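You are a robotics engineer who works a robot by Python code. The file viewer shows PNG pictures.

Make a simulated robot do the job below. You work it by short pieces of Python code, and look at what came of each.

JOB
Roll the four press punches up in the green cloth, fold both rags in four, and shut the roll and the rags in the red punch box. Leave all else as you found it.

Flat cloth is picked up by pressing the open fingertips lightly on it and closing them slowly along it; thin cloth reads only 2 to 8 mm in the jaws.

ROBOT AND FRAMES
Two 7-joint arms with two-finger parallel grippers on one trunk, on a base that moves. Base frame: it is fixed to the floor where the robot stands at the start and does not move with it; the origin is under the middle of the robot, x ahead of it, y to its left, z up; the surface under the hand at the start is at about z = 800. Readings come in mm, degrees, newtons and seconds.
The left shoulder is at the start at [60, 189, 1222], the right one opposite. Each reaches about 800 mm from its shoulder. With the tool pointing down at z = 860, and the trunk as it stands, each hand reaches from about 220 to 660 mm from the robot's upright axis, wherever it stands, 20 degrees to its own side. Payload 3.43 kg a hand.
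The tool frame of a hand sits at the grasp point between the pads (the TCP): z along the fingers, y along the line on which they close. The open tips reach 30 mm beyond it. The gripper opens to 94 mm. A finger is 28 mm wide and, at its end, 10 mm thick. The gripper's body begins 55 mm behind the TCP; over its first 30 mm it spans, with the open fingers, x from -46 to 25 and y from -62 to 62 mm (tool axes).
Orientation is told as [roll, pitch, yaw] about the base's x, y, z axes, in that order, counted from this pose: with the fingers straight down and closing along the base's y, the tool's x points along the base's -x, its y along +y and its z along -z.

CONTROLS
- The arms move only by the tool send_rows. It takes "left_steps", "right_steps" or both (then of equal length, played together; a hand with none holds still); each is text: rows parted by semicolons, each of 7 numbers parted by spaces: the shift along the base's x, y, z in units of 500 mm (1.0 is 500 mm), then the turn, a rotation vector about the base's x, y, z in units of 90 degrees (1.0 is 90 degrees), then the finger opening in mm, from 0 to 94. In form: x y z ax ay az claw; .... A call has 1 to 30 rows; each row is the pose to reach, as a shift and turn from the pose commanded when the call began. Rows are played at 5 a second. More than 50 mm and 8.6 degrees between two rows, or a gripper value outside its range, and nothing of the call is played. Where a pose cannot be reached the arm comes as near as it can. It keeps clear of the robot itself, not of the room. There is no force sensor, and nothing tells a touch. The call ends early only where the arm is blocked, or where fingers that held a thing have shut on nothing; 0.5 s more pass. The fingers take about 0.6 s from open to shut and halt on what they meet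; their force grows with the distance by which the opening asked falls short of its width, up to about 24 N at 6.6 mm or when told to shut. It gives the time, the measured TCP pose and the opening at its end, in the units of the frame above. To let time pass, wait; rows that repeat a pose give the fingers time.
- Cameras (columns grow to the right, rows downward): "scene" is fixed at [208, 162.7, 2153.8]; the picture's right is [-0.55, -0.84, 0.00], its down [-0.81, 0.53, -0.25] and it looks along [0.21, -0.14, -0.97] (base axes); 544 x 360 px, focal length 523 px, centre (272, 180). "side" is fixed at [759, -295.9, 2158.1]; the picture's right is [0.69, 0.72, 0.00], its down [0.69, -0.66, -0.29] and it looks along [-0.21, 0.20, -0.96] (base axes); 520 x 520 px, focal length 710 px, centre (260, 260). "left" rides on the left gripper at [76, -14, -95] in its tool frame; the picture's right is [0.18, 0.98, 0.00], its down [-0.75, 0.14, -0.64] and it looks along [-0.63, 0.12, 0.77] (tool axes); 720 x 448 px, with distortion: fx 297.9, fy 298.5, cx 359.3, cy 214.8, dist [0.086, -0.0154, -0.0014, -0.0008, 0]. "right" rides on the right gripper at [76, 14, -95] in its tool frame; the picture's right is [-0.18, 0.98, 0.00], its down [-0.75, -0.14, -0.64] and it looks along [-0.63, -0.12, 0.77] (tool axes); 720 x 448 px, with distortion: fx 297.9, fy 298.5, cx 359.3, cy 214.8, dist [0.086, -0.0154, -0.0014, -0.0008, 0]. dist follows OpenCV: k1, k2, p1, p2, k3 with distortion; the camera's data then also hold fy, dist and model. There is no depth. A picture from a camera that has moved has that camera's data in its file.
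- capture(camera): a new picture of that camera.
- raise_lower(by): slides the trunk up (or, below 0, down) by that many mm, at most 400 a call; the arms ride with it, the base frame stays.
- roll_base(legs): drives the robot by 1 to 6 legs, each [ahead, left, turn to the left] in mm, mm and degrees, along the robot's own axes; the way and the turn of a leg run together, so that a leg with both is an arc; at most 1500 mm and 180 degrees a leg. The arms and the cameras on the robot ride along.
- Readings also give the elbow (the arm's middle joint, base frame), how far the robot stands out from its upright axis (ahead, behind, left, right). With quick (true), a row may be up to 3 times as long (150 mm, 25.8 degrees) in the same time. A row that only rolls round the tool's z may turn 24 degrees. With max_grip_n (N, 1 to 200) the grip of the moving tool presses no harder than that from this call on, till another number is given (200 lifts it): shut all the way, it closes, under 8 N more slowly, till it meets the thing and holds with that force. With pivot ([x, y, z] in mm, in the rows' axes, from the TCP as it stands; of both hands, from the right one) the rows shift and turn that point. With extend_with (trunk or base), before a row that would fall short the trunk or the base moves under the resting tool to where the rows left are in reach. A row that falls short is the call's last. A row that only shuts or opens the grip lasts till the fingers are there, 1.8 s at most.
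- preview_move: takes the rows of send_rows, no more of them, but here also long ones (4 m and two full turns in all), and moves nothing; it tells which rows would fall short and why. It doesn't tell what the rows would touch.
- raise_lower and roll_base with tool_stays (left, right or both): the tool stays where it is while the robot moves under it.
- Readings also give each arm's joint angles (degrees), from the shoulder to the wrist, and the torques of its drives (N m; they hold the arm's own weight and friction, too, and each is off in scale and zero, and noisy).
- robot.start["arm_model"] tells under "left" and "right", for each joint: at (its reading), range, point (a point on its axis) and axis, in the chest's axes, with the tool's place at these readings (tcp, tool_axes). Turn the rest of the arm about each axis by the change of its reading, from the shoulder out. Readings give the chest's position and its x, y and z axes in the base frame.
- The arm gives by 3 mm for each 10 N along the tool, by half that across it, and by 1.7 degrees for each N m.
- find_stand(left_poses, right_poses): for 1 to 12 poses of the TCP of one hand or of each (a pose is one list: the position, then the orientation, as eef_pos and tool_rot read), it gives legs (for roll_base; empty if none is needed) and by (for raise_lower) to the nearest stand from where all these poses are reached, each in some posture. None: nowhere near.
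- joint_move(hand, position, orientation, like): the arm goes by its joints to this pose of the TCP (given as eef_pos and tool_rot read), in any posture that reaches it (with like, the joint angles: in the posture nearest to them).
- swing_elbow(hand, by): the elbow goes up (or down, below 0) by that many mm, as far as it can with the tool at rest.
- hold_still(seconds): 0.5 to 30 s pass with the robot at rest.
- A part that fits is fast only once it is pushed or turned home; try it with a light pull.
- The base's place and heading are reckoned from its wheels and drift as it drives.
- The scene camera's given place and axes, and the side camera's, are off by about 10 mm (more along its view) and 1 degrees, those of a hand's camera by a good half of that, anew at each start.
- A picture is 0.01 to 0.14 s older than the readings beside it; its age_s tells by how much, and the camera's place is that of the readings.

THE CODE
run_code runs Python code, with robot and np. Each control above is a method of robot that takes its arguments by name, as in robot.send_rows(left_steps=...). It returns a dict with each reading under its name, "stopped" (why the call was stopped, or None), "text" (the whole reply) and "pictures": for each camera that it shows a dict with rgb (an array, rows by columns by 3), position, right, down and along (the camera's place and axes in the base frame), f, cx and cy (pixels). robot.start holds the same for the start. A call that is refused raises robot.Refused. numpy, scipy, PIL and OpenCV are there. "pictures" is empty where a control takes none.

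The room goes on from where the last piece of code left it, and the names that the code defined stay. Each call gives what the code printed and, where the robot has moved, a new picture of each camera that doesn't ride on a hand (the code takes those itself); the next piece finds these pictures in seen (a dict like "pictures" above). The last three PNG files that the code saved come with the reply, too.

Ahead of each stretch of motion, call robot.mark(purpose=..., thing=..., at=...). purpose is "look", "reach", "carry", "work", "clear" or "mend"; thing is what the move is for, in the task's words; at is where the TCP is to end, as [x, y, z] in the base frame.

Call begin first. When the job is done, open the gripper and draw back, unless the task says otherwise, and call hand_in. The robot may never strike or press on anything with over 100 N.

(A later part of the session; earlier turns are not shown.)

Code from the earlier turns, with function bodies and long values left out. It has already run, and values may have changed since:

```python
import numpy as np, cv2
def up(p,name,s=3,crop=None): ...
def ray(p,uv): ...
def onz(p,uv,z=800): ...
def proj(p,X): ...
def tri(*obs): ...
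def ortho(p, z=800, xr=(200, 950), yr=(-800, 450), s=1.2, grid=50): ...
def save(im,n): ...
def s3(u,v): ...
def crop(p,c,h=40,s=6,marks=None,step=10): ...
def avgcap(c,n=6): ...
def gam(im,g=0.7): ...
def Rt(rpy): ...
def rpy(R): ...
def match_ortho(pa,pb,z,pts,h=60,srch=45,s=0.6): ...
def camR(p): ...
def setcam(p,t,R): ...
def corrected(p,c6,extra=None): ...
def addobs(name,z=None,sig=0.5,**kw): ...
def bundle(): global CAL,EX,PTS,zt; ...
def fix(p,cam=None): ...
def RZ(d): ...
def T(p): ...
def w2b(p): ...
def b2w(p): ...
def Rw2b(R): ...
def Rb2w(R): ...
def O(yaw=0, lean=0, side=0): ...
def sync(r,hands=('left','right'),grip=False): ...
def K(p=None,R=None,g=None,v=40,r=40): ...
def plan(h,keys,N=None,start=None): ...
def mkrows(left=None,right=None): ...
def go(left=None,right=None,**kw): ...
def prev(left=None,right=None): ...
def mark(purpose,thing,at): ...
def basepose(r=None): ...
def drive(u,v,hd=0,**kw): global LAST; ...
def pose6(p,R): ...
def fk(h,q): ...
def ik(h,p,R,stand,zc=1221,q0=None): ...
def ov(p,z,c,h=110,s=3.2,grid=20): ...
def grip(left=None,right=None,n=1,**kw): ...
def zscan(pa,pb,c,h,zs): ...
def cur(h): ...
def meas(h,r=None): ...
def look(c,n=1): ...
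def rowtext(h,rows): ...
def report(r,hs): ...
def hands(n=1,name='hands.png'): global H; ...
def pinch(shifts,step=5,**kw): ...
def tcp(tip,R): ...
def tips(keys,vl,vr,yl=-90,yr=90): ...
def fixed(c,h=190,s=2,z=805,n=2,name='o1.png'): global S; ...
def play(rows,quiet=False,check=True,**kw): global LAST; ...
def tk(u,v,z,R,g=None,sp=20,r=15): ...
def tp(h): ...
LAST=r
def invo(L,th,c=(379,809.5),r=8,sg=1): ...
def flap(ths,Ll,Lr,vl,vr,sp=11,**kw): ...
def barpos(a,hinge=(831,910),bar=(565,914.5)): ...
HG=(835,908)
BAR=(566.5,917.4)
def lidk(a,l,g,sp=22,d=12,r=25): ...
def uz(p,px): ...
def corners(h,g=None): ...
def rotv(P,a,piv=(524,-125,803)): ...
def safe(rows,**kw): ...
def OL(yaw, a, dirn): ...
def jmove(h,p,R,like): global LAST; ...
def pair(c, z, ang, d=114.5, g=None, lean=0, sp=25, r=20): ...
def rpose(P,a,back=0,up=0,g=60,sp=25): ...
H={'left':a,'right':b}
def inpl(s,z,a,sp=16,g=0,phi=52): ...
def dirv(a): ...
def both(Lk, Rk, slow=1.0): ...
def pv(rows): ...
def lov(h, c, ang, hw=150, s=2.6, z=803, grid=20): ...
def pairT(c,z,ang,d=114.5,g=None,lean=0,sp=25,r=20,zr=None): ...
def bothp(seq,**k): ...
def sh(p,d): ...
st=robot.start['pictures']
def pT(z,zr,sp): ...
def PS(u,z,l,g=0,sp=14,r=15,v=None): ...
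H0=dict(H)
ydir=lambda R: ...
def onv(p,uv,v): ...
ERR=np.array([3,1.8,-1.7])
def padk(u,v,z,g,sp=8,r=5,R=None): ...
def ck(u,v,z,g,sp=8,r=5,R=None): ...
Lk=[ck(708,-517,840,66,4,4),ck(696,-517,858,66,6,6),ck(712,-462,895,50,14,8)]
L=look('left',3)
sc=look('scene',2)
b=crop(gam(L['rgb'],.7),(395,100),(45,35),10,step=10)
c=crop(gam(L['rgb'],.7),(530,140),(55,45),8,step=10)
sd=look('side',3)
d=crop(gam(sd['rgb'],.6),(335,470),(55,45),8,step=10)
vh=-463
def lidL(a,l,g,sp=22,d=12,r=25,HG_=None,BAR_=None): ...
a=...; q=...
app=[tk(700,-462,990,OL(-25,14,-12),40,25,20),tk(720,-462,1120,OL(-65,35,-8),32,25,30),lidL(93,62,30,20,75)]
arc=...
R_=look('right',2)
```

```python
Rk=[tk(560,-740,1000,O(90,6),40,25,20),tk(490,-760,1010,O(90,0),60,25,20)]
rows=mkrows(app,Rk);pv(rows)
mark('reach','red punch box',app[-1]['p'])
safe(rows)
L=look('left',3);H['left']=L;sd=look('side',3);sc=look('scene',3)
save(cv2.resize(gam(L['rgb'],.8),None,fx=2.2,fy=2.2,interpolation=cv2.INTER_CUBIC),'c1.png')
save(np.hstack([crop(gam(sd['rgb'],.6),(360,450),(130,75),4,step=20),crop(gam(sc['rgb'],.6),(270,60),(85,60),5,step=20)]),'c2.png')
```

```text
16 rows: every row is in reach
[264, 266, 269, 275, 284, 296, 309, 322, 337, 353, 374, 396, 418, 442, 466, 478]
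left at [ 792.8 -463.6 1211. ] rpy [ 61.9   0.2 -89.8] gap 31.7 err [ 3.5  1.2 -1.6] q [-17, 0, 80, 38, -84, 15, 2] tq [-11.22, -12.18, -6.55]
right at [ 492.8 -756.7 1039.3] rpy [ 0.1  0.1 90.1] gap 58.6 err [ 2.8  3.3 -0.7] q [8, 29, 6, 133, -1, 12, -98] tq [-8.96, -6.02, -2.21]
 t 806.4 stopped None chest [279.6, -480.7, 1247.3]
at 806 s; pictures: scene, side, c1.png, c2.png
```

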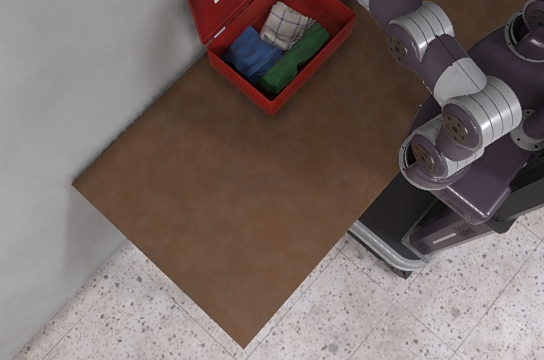

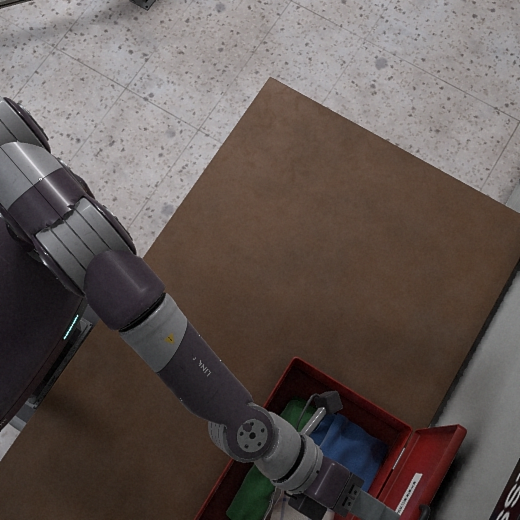

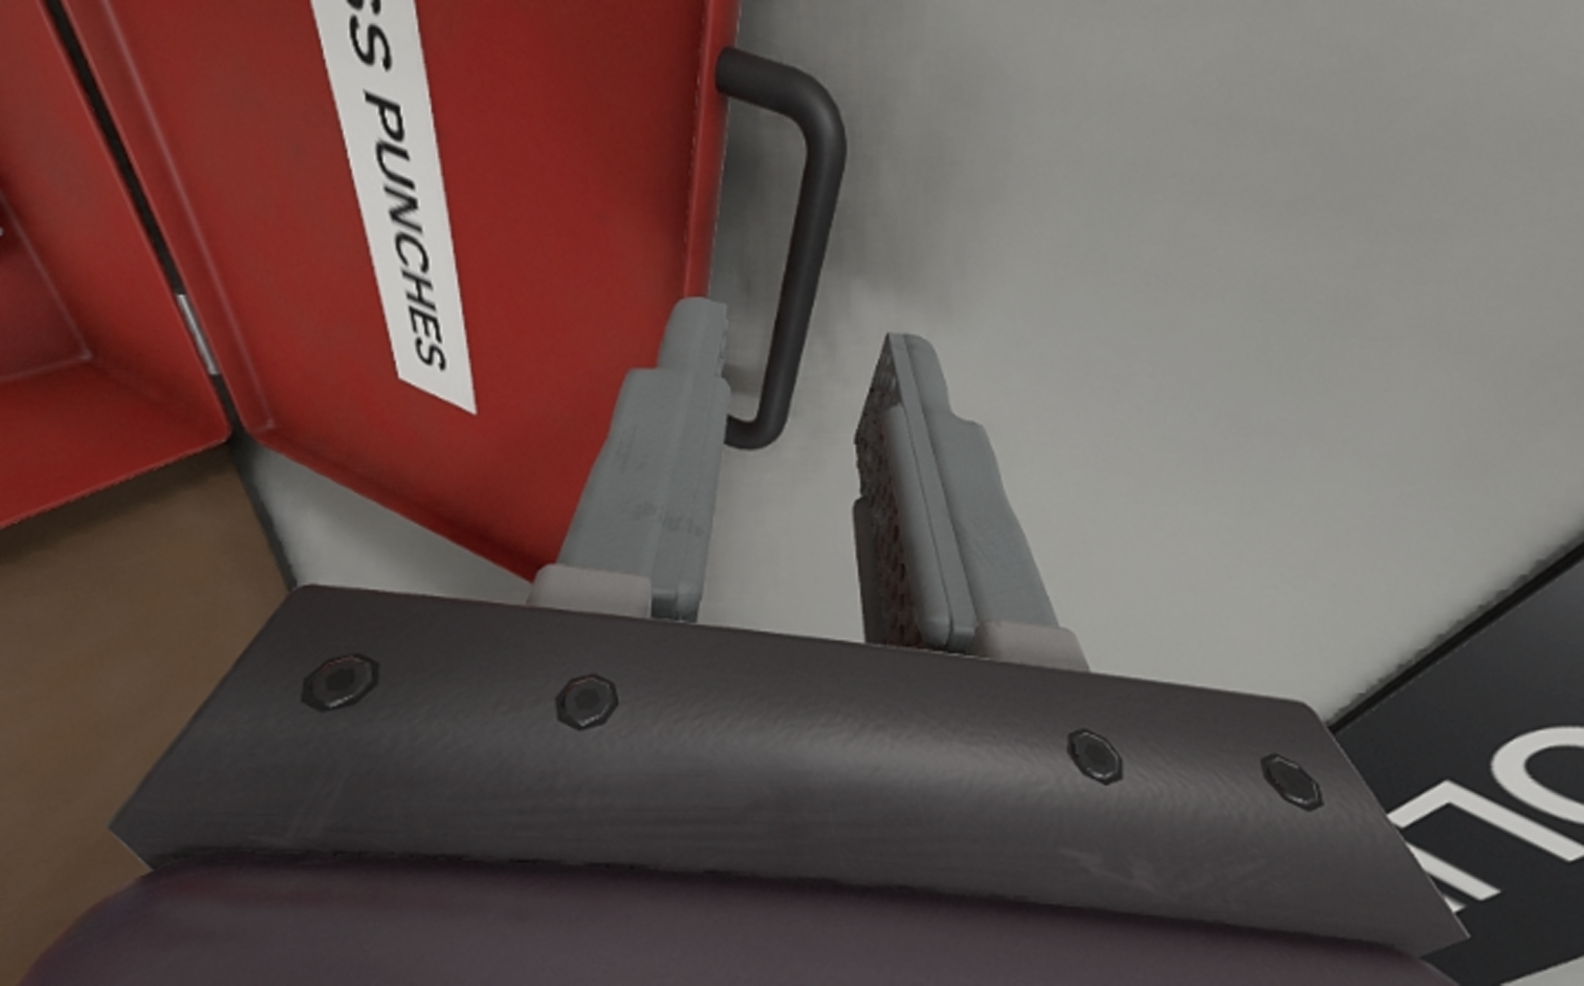

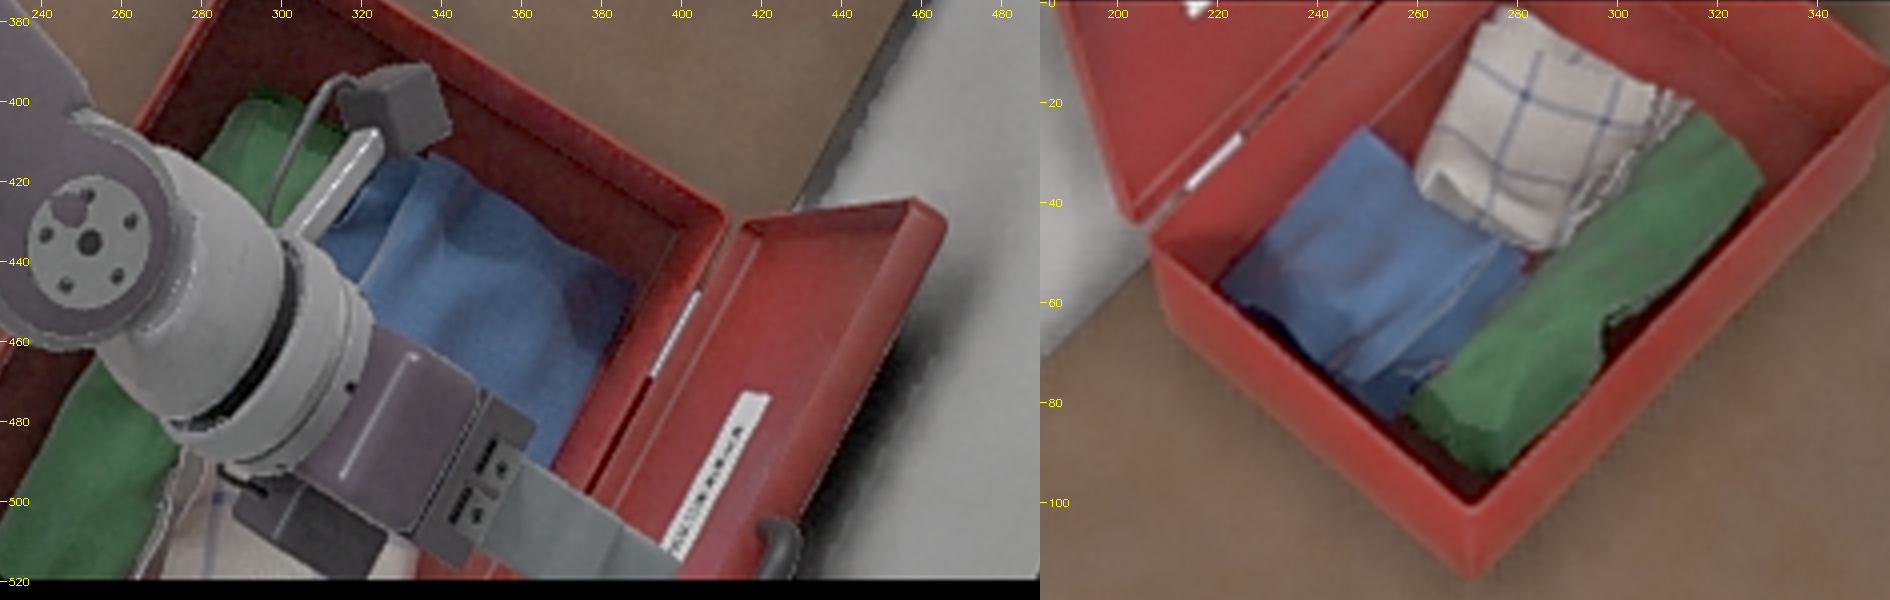

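```python
for uv in [(826/2.2,160/2.2),(797/2.2,290/2.2),(772/2.2,405/2.2)]:
    o,d=ray(L,uv);ts=np.arange(50,300,.2);P=o+ts[:,None]*d;r=np.hypot(P[:,0]-835,P[:,2]-908)
    Pu=[P[np.argmin(abs(P[:,0]-u))].round(1) for u in (850,856,862)];print(uv,[(p_.tolist(),round(float(np.hypot(p_[0]-835,p_[2]-908)),1)) for p_ in Pu])
print(barpos(93,HG,BAR),L['position'])
print('leg root',tri((L,(728/2.2,70/2.2)),(sh(sd,(9,-11)),(421,506))),'corner',tri((L,(822/2.2,112/2.2)),(sh(sd,(9,-11)),(427,510))))
p,R,g=cur('left');pm=meas('left')
o,d=ray(L,(797/2.2,290/2.2));X=o+d*(856-o[0])/d[0];print(R.T@(X-pm))
print('hinge',onz(L,(197/2.2,333/2.2),908),onz(L,(232/2.2,432/2.2),908))
```

```text
(375.45454545454544, 72.72727272727272) [([850.0, -428.5, 1179.9], 272.3), ([856.1, -430.2, 1177.4], 270.2), ([862.0, -431.8, 1174.9], 268.3)]
(362.27272727272725, 131.8181818181818) [([850.0, -459.1, 1179.2], 271.6), ([856.1, -462.0, 1176.6], 269.4), ([862.0, -464.9, 1174.1], 267.5)]
(350.9090909090909, 184.09090909090907) [([850.1, -494.7, 1178.6], 271.0), ([856.0, -499.1, 1176.0], 268.8), ([861.9, -503.4, 1173.5], 266.9)]
[ 858.4 1175.6] [ 704.8 -388.3 1241. ]
leg root (array([ 856.8, -414.3, 1150.4]), [5.4, 5.4]) corner (array([ 860.9, -416.6, 1173.4]), [5.8, 5.8])
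[ 1.6 -0.6 72. ]
hinge [ 836.2 -584.3  908. ] [ 832.5 -637.3  908. ]
at 806 s; pictures: none, as the robot has not moved
```

```python
vh=-464
def lidL(a,l,g,sp=22,d=12,r=25,bias=0):
    u,z=barpos(a,HG,BAR);R=O(-90,l);n=np.array([-R[2,2],0,R[0,2]]);return K(np.array([u,vh,z])-d*R[:,2]+bias*n-ERR*[1,.7,1],R,g,sp,r)
ent=[lidL(93,62,20,14,40,5),lidL(93,62,18,6,21,0),lidL(93,62,13,4,21,0,-1.2)]
arc=[lidL(90,62,13,5,20,6,-1.5),lidL(85,62,13,9,17,10,-1),lidL(78,62,13,15,13),lidL(70,62,13,22),lidL(61,61,13,26),lidL(52,60,13,26),lidL(42,58,13,26),lidL(32,56,13,26),lidL(22,54,13,22),lidL(12,53,13,16),lidL(4,52,13,8),lidL(0,52,13,4)]
pv(mkrows(ent+arc))
q=np.array(LAST['left_joint angles'])
for k in arc:
    e_,q=ik('left',k['p'],k['R'],(149,-527,0),1247,q);print(k['p'].round(),e_,q)
```

```text
37 rows: every row is in reach
[ 823. -465. 1186.] 0.0 [-16.  14.  68.  38. -94.  14.  12.]
[ 802. -465. 1185.] 0.0 [ -17.   20.   41.   71. -132.   20.   53.]
[ 774. -465. 1180.] 0.0 [ -18.   21.   34.   86. -141.   26.   63.]
[ 738. -465. 1171.] 0.0 [ -20.   16.   36.   93. -144.   31.   68.]
[ 700. -465. 1155.] 0.0 [ -22.   12.   40.  100. -146.   36.   72.]
[ 664. -465. 1133.] 0.0 [ -24.    9.   43.  106. -147.   41.   76.]
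[ 629. -465. 1103.] 0.0 [ -27.    7.   50.  107. -147.   44.   80.]
[ 599. -465. 1067.] 0.0 [ -30.    9.   54.  108. -147.   49.   85.]
[ 577. -465. 1026.] 0.0 [ -32.   11.   62.  104. -147.   52.   88.]
[ 562. -465.  982.] 0.0 [ -34.   10.   78.   91. -146.   52.   89.]
[ 555. -465.  945.] 0.0 [ -34.   12.   88.   79. -145.   51.   89.]
[ 554. -465.  926.] 0.0 [ -34.   15.   92.   72. -145.   51.   89.]
at 806 s; pictures: scene, side
```

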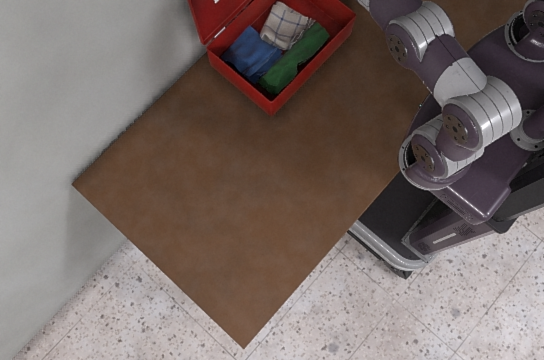

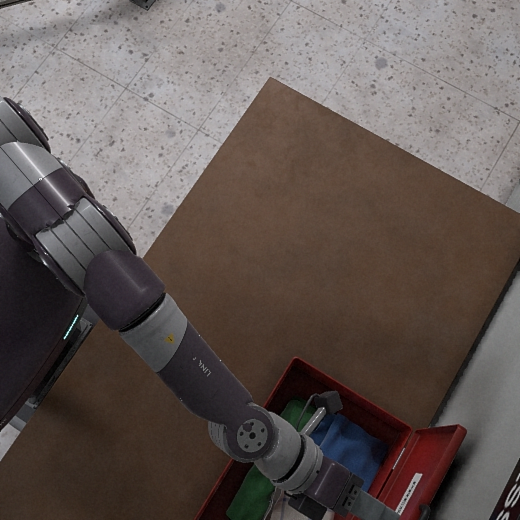

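```python
mark('reach','red punch box',ent[-1]['p'])
safe(mkrows(ent))
L=look('left',2);H['left']=L
save(crop(gam(L['rgb'],.8),(360,150),(130,130),4,step=20),'c1.png')
```

```text
left at [ 839.4 -463.8 1186.1] rpy [ 62.1  -0.3 -90. ] gap 13.1 err [ 3.1  1.5 -0. ] q [-15, 16, 71, 30, -84, 13, 1] tq [-11.98, -9.97, -5.66]
 t 808.0 stopped None chest [279.8, -480.8, 1247.4]
at 808 s; pictures: scene, side, c1.png
```

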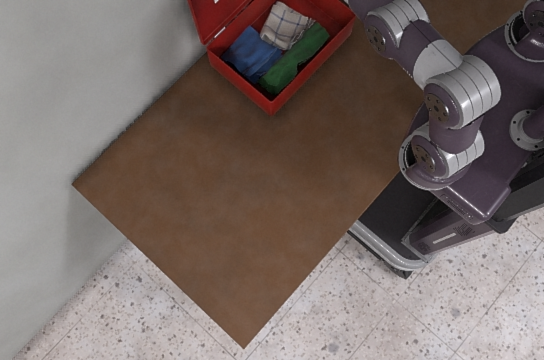

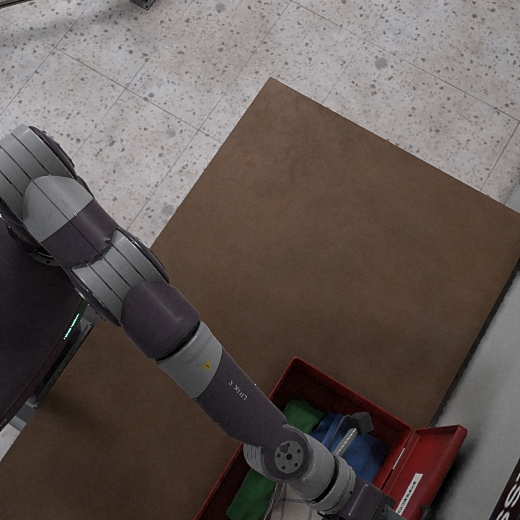

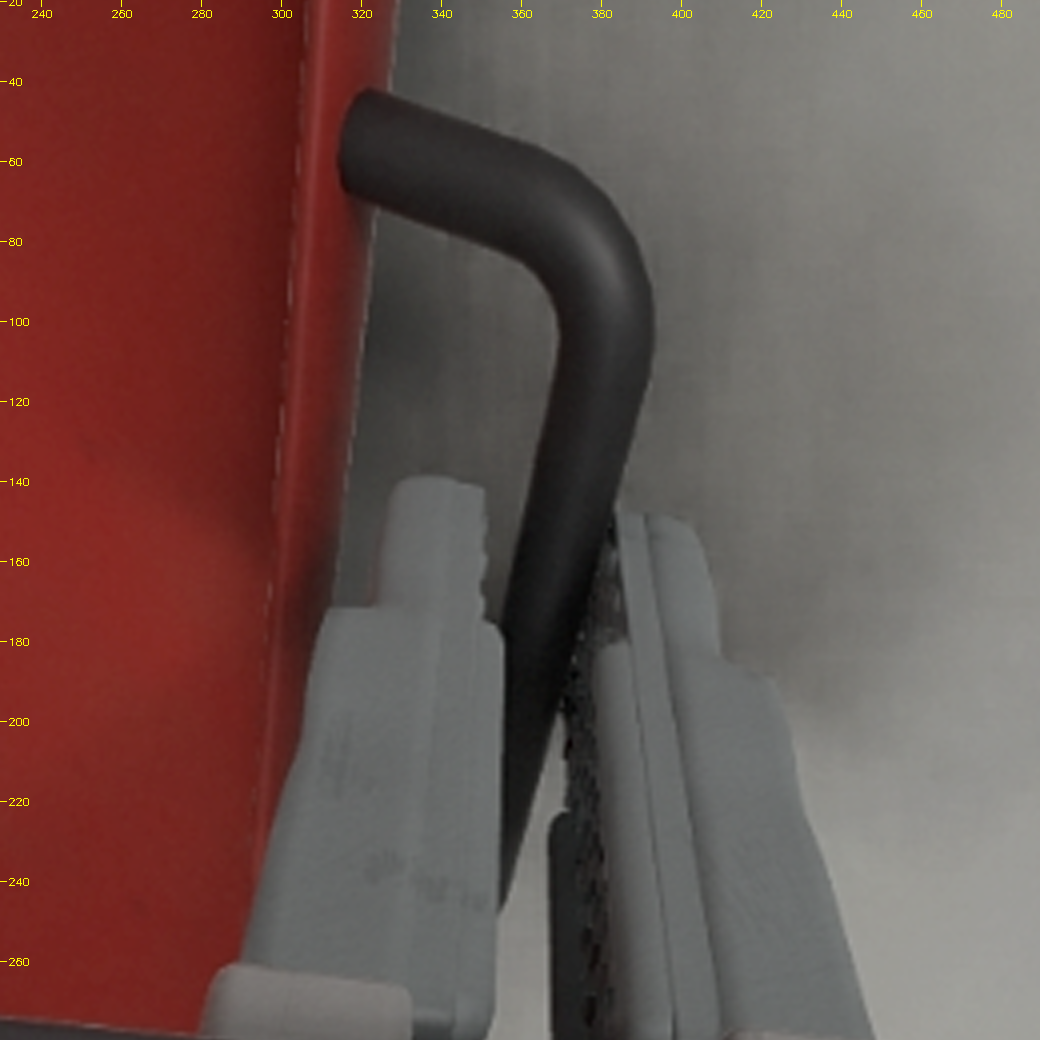

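```python
a1=[lidL(90,62,13,5,20,6,-.3),lidL(85,62,13,8,17,10,0),lidL(80,62,13,8,13,10,0)]
mark('work','red punch box',a1[-1]['p'])
safe(mkrows(a1))
L=look('left',2);H['left']=L
save(crop(gam(L['rgb'],.8),(360,150),(130,130),4,step=20),'c1.png')
pm=meas('left');R=cur('left')[1]
```

```text
left at [ 786.1 -463.1 1181. ] rpy [ 62.1  -0.2 -90.1] gap 13.1 err [ 3.   2.1 -0.9] q [-17, -1, 90, 29, -88, 15, 7] tq [-9.92, -10.33, -4.94]
 t 810.2 stopped None chest [279.1, -480.9, 1247.3]
at 810 s; pictures: scene, side, c1.png
```

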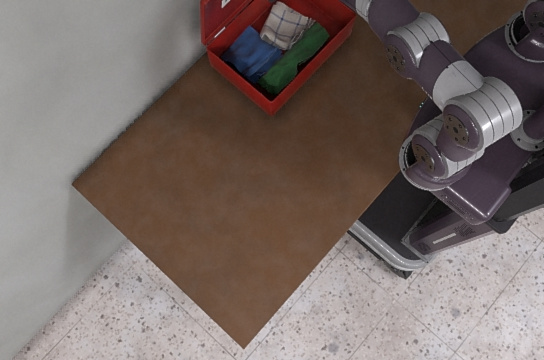

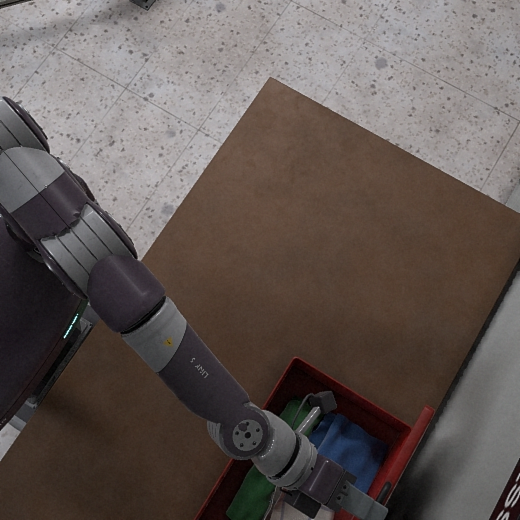

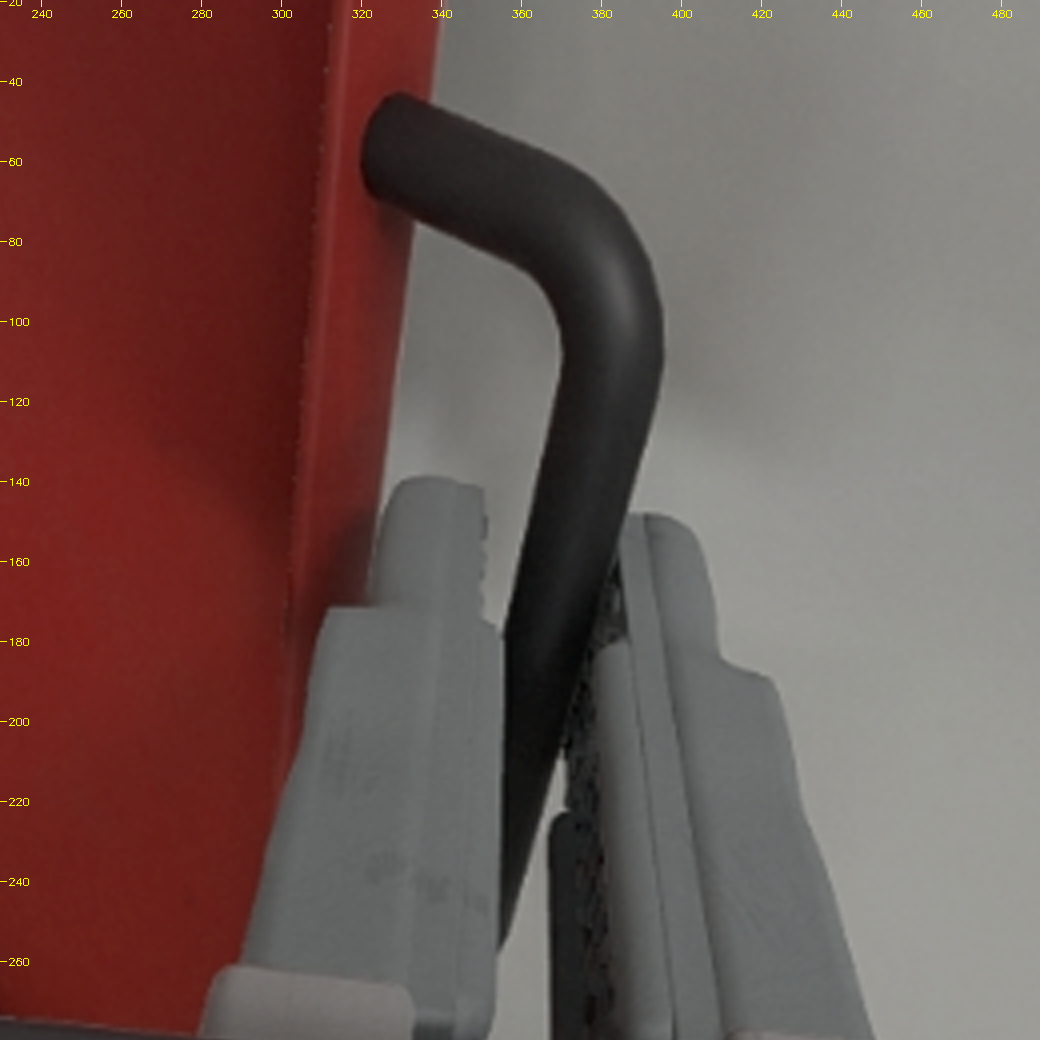

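```python
a2=[lidL(72,62,13,18,bias=.5),lidL(62,61,13,24,bias=.5),lidL(52,60,13,24,bias=.5),lidL(42,58,13,24,bias=.5),lidL(32,56,13,22,bias=.5),lidL(22,54,13,20),lidL(13,53,13,15),lidL(6,52,13,9)]
rows=mkrows(a2);pv(rows)
mark('work','red punch box',a2[-1]['p'])
safe(rows)
L=look('left',2);H['left']=L;sd=look('side',2);sc=look('scene',2)
save(cv2.resize(gam(L['rgb'],.8),None,fx=2,fy=2,interpolation=cv2.INTER_CUBIC),'c1.png')
```

```text
20 rows: every row is in reach
left at [ 559.3 -463.2  951.9] rpy [ 51.8  -0.1 -89.9] gap 13.1 err [ 2.9  2.1 -2.6] q [-33, 11, 88, 80, -146, 51, 89] tq [-9.93, -8.31, -3.14]
 t 815.5 stopped None chest [279.4, -481.2, 1249.6]
at 816 s; pictures: scene, side, c1.png
```

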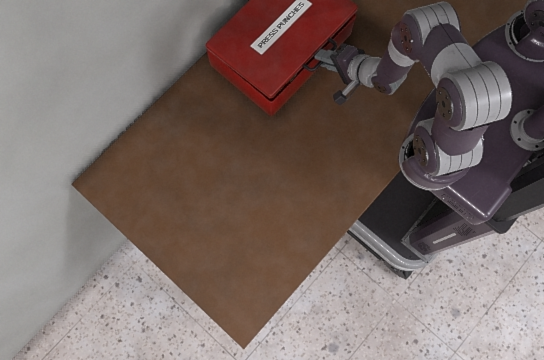

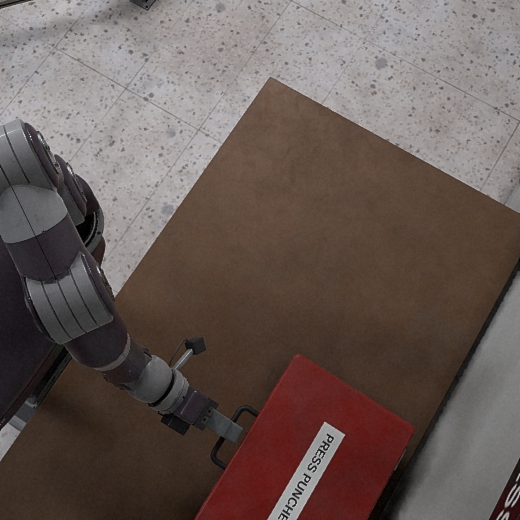

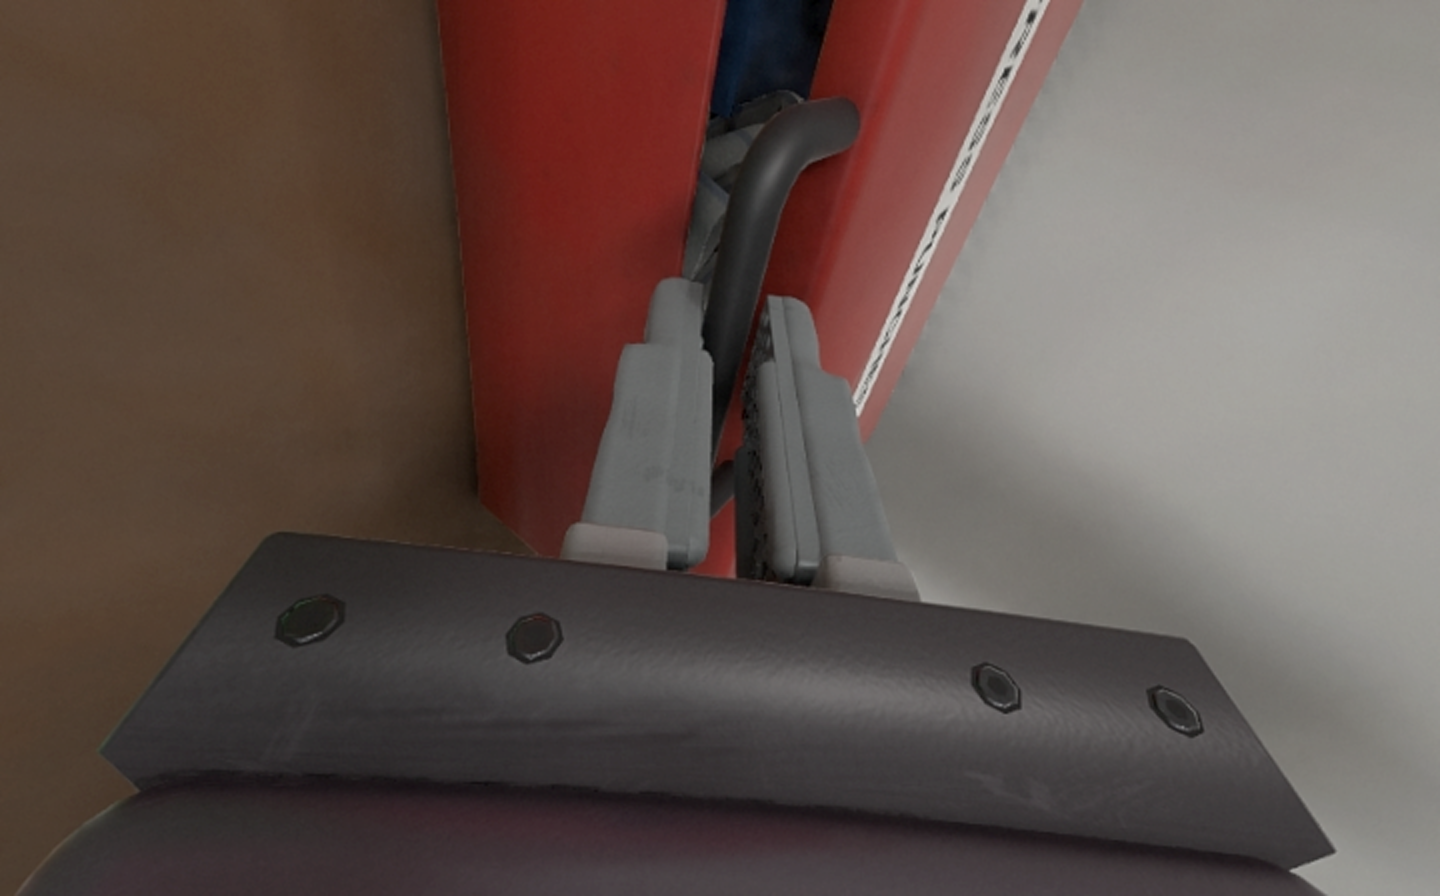

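```python
report(LAST,['left','right'])
r=robot.capture(camera='left');print(r['left_eef_pos'] if 'left_eef_pos' in r else list(r.keys()), LAST['left_eef_pos'])
a3=[lidL(2,52,13,6,r=4),lidL(0,52,13,3,r=0,bias=-.8)]
pv(mkrows(a3))
L=look('left',1);save(gam(L['rgb'],.8),'c1.png')
```

```text
left at [ 559.3 -463.2  951.9] rpy [ 51.8  -0.1 -89.9] gap 13.1 err [ 2.9  2.1 -2.6] q [-33, 11, 88, 80, -146, 51, 89] tq [-9.93, -8.31, -3.14]
right at [ 493.  -757.  1039.3] rpy [ 0.1  0.1 90.1] gap 58.6 err [ 3.   3.  -0.7] q [8, 21, 20, 124, -1, 14, -98] tq [-8.91, -6.63, -2.33]
 t 815.5 stopped None chest [279.4, -481.2, 1249.6]
['stopped', 'text', 'taken', 'pictures'] [654.4, -309.2, 949.2]
8 rows: every row is in reach
at 816 s; pictures: scene, side, c1.png
```

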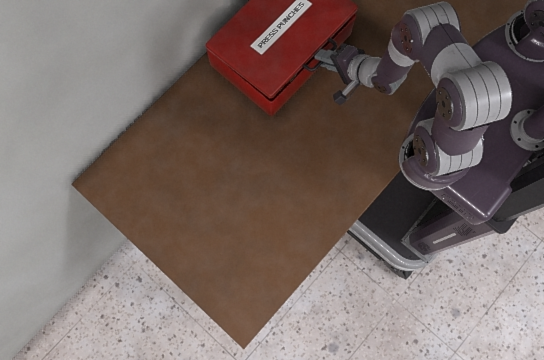

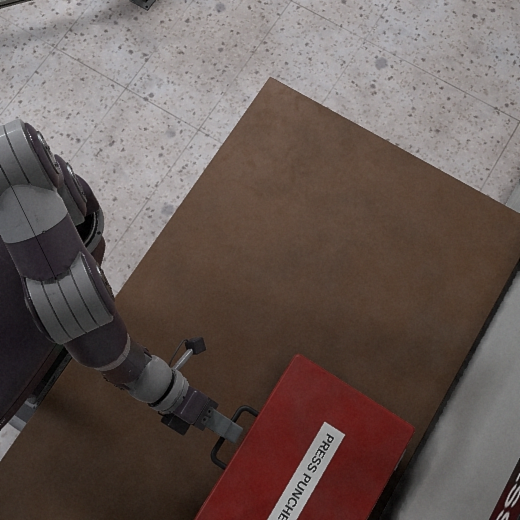

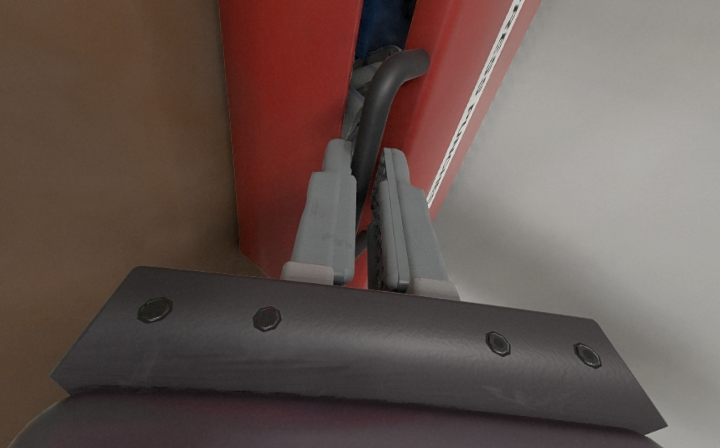

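```python
mark('work','red punch box',a3[-1]['p'])
safe(mkrows(a3))
L=look('left',2);H['left']=L
save(cv2.resize(gam(L['rgb'],.8),None,fx=2,fy=2,interpolation=cv2.INTER_CUBIC),'c1.png')
```

```text
left at [ 556.5 -463.5  924.4] rpy [ 51.8  -0.2 -89.8] gap 12.5 err [ 2.9  1.7 -1.5] q [-33, 20, 87, 76, -148, 54, 92] tq [-8.92, -7.16, -2.44]
 t 817.5 stopped None chest [279.3, -480.9, 1251.6]
at 818 s; pictures: scene, side, c1.png
```

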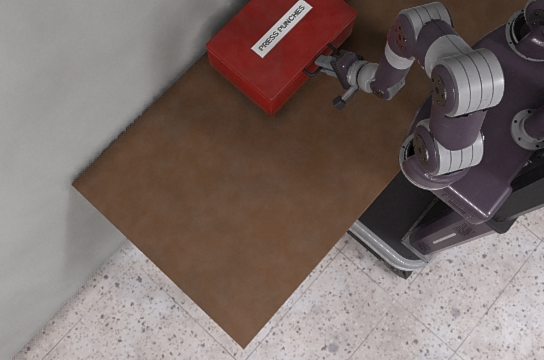

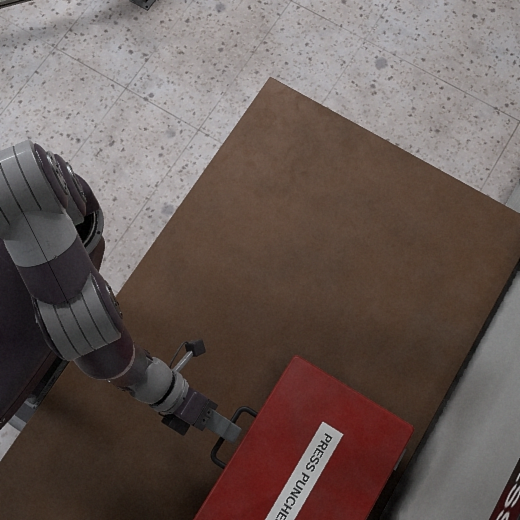

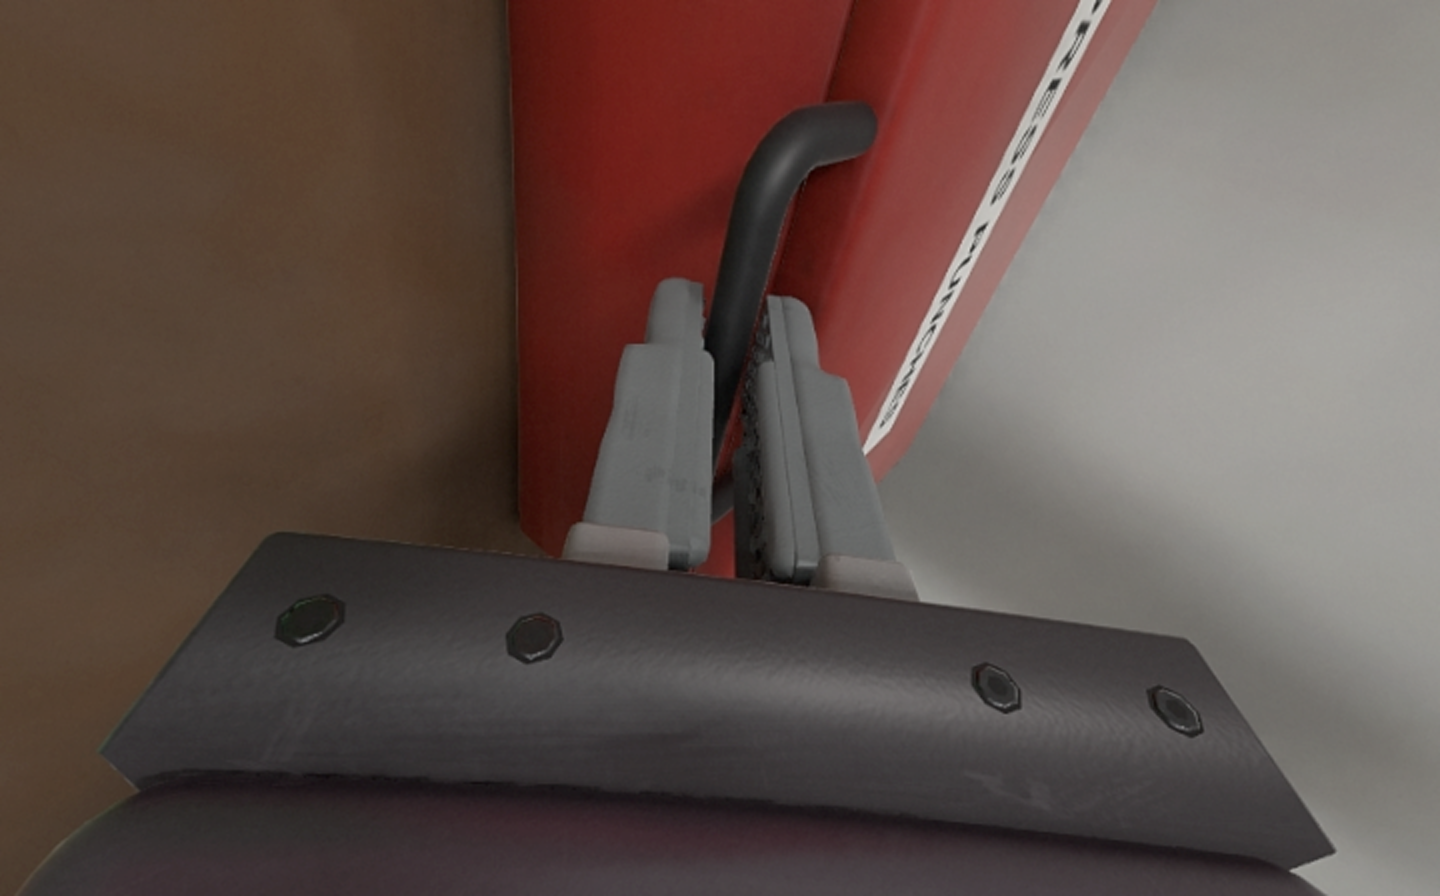

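```python
k1=lidL(0,52,22,5,16,3,-.5);k2=lidL(0,50,26,14,50,12,0)
k3=tk(500,-400,985,OL(-92,38,-6),70,22,15)
rows=mkrows([k1,k2,k3]);pv(rows)
q=np.array(LAST['left_joint angles'])
for k in (k1,k2,k3):
    e_,q=ik('left',k['p'],k['R'],(149,-527,0),1250,q);print(k['p'].round(),e_,q)
```

```text
9 rows: left hand would fall short: row 9 (row 9: joint 2, 5 at its end (1 is at the shoulder); short by 12.0 mm and 2.0 degrees; another posture of the arm reaches the last pose; with extend_with the robot looks for a place from which the rows are in reach)
[ 551. -465.  929.] 0.3 [ -35.   15.   91.   73. -145.   52.   90.]
[ 525. -465.  951.] 0.1 [ -38.    6.   92.   82. -142.   50.   90.]
[ 482. -398. 1009.] 0.0 [-17.  -8.  74. 118.  10. -41. -85.]
at 818 s; pictures: scene, side
```

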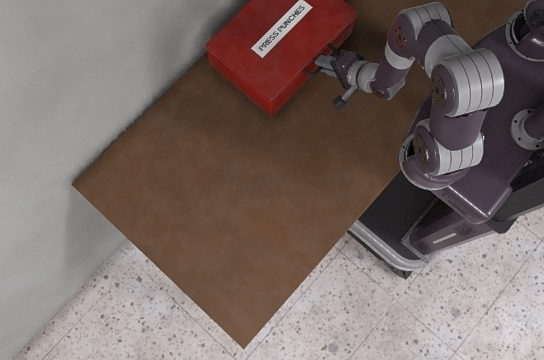

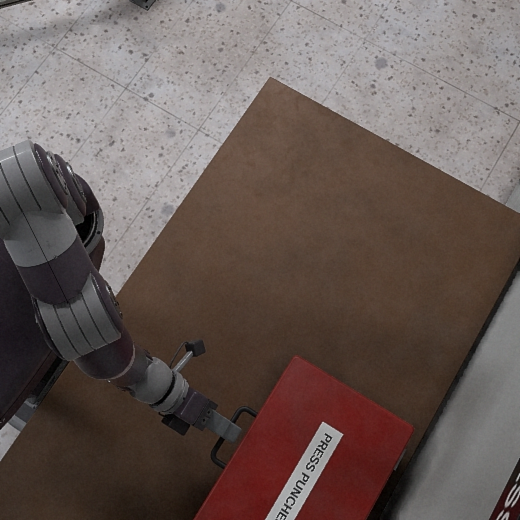

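```python
best=None
for tip,l in [((495,-465,1000),32),((500,-465,1000),38),((505,-470,1010),42),((510,-470,1020),45)]:
    k3=tk(*tip,O(-90,l),70,22,15);rows=mkrows([k1,k2,k3]);print(tip,l);pv(rows)
```

```text
(495, -465, 1000) 32
9 rows: every row is in reach
(500, -465, 1000) 38
9 rows: every row is in reach
(505, -470, 1010) 42
9 rows: every row is in reach
(510, -470, 1020) 45
9 rows: every row is in reach
at 818 s; pictures: scene, side
```

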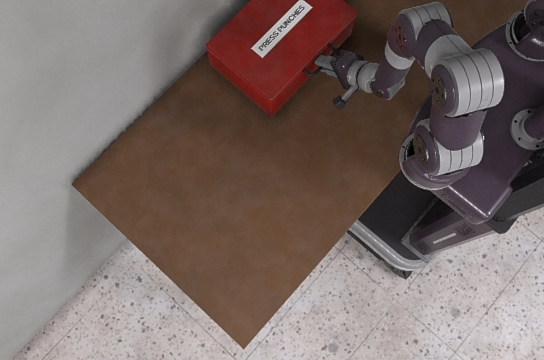

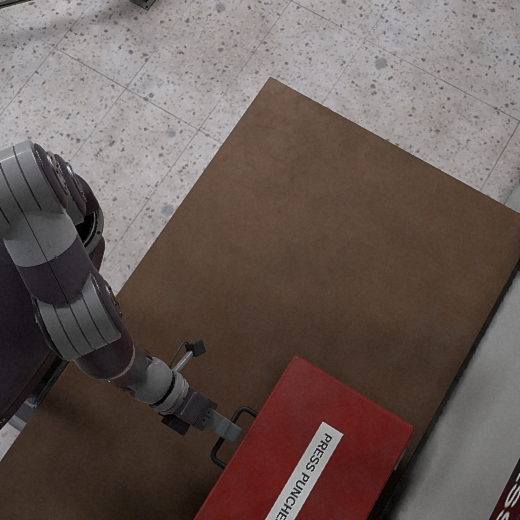

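```python
k3=tk(490,-465,1005,O(-90,32),70,22,15)
rows=mkrows([k1,k2,k3]);pv(rows)
mark('clear','red punch box',k3['p'])
safe(rows)
hands(2)
sc=look('scene',4);sd=look('side',4)
a=np.hstack([crop(gam(st['scene']['rgb'],.75),(285,60),(90,60),5,step=20),crop(gam(sc['rgb'],.75),(285,60),(90,60),5,step=20)])
b=np.hstack([crop(gam(st['side']['rgb'],.75),(310,435),(112.5,85),4,step=20),crop(gam(sd['rgb'],.75),(310,435),(112.5,85),4,step=20)])
save(np.vstack([a,b]),'c1.png')
```

```text
9 rows: every row is in reach
left at [ 477.2 -463.1 1029. ] rpy [ 31.8  -0.1 -90.1] gap 69.8 err [ 3.1  1.9 -1.4] q [-37, -8, 66, 116, -135, 27, 81] tq [-6.06, -8.18, -3.14]
 t 819.8 stopped None chest [279.2, -480.9, 1252.4]
at 820 s; pictures: scene, side, hands.png, c1.png
```

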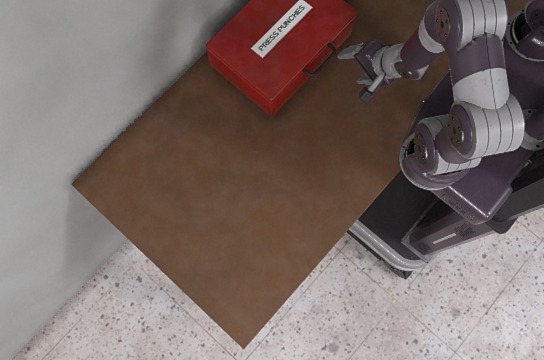

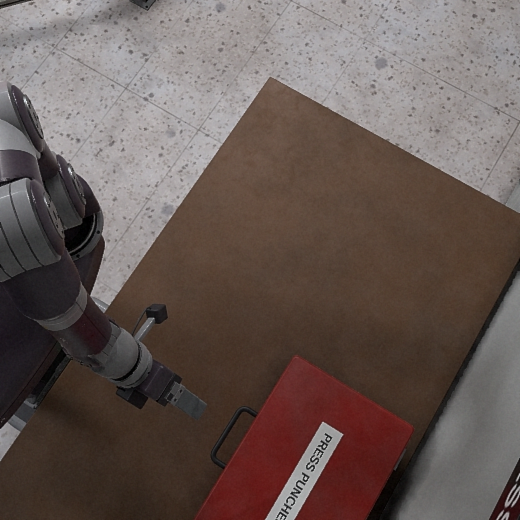

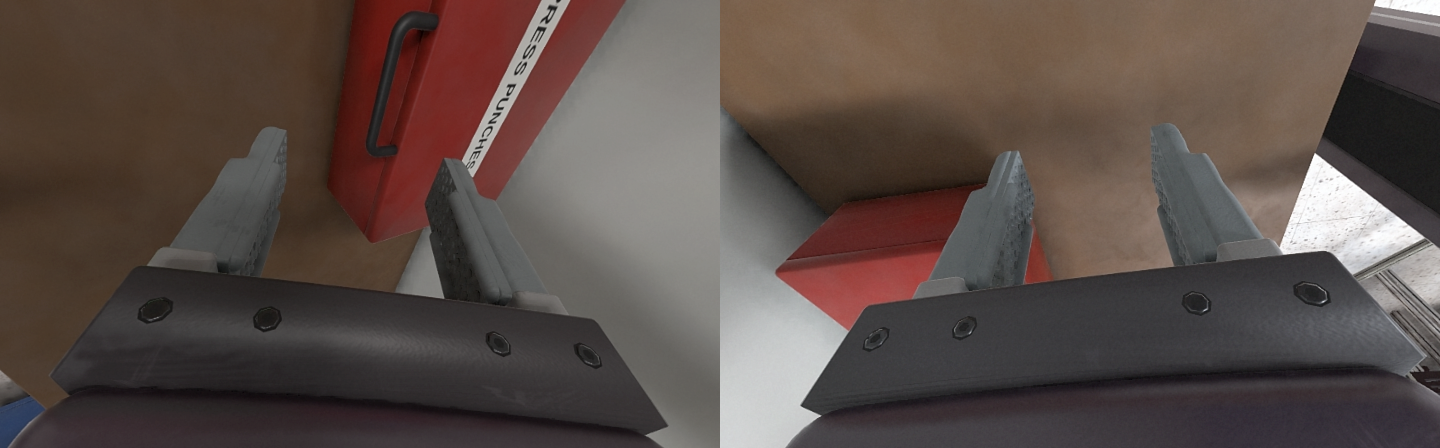

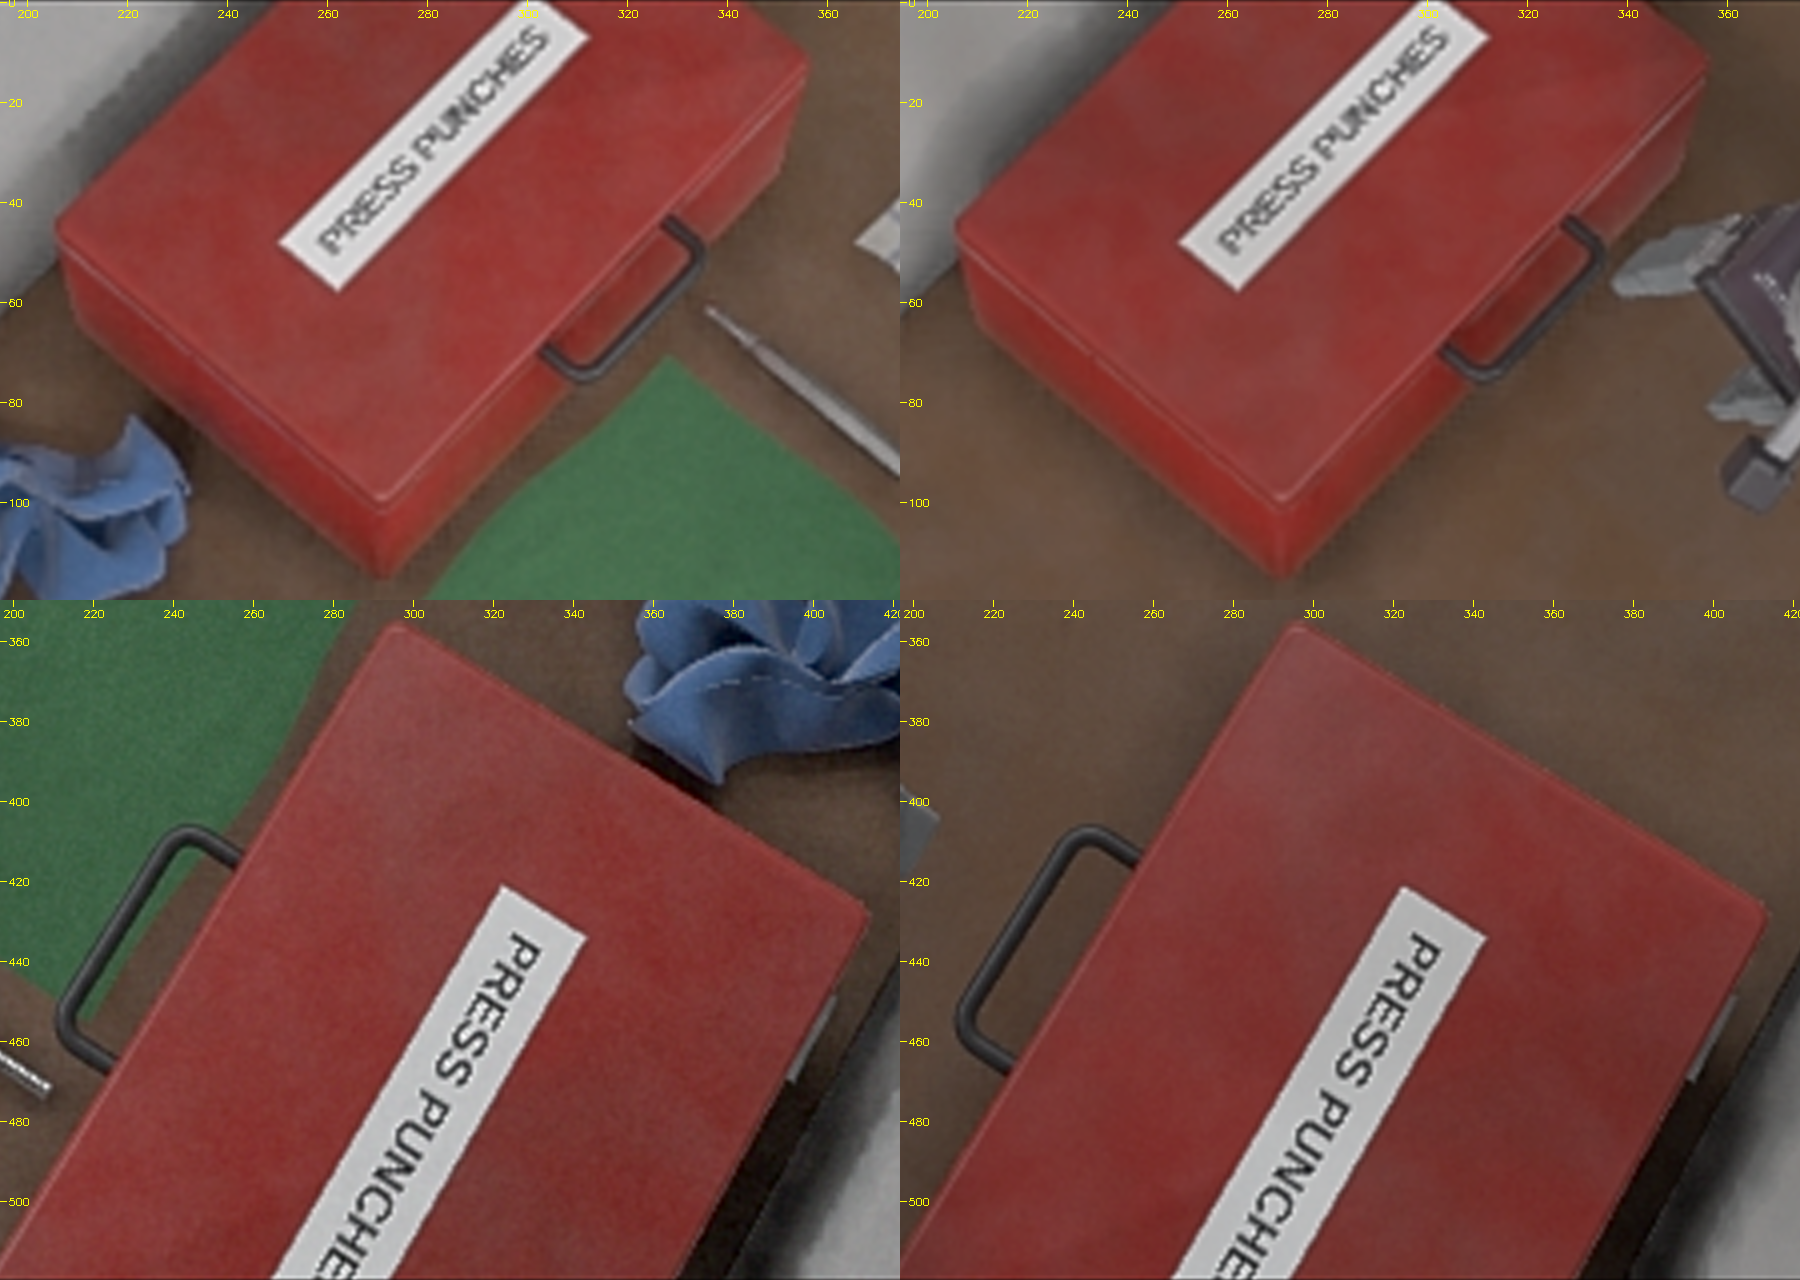

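Request:
hand_in()

```text
Handed in.
```

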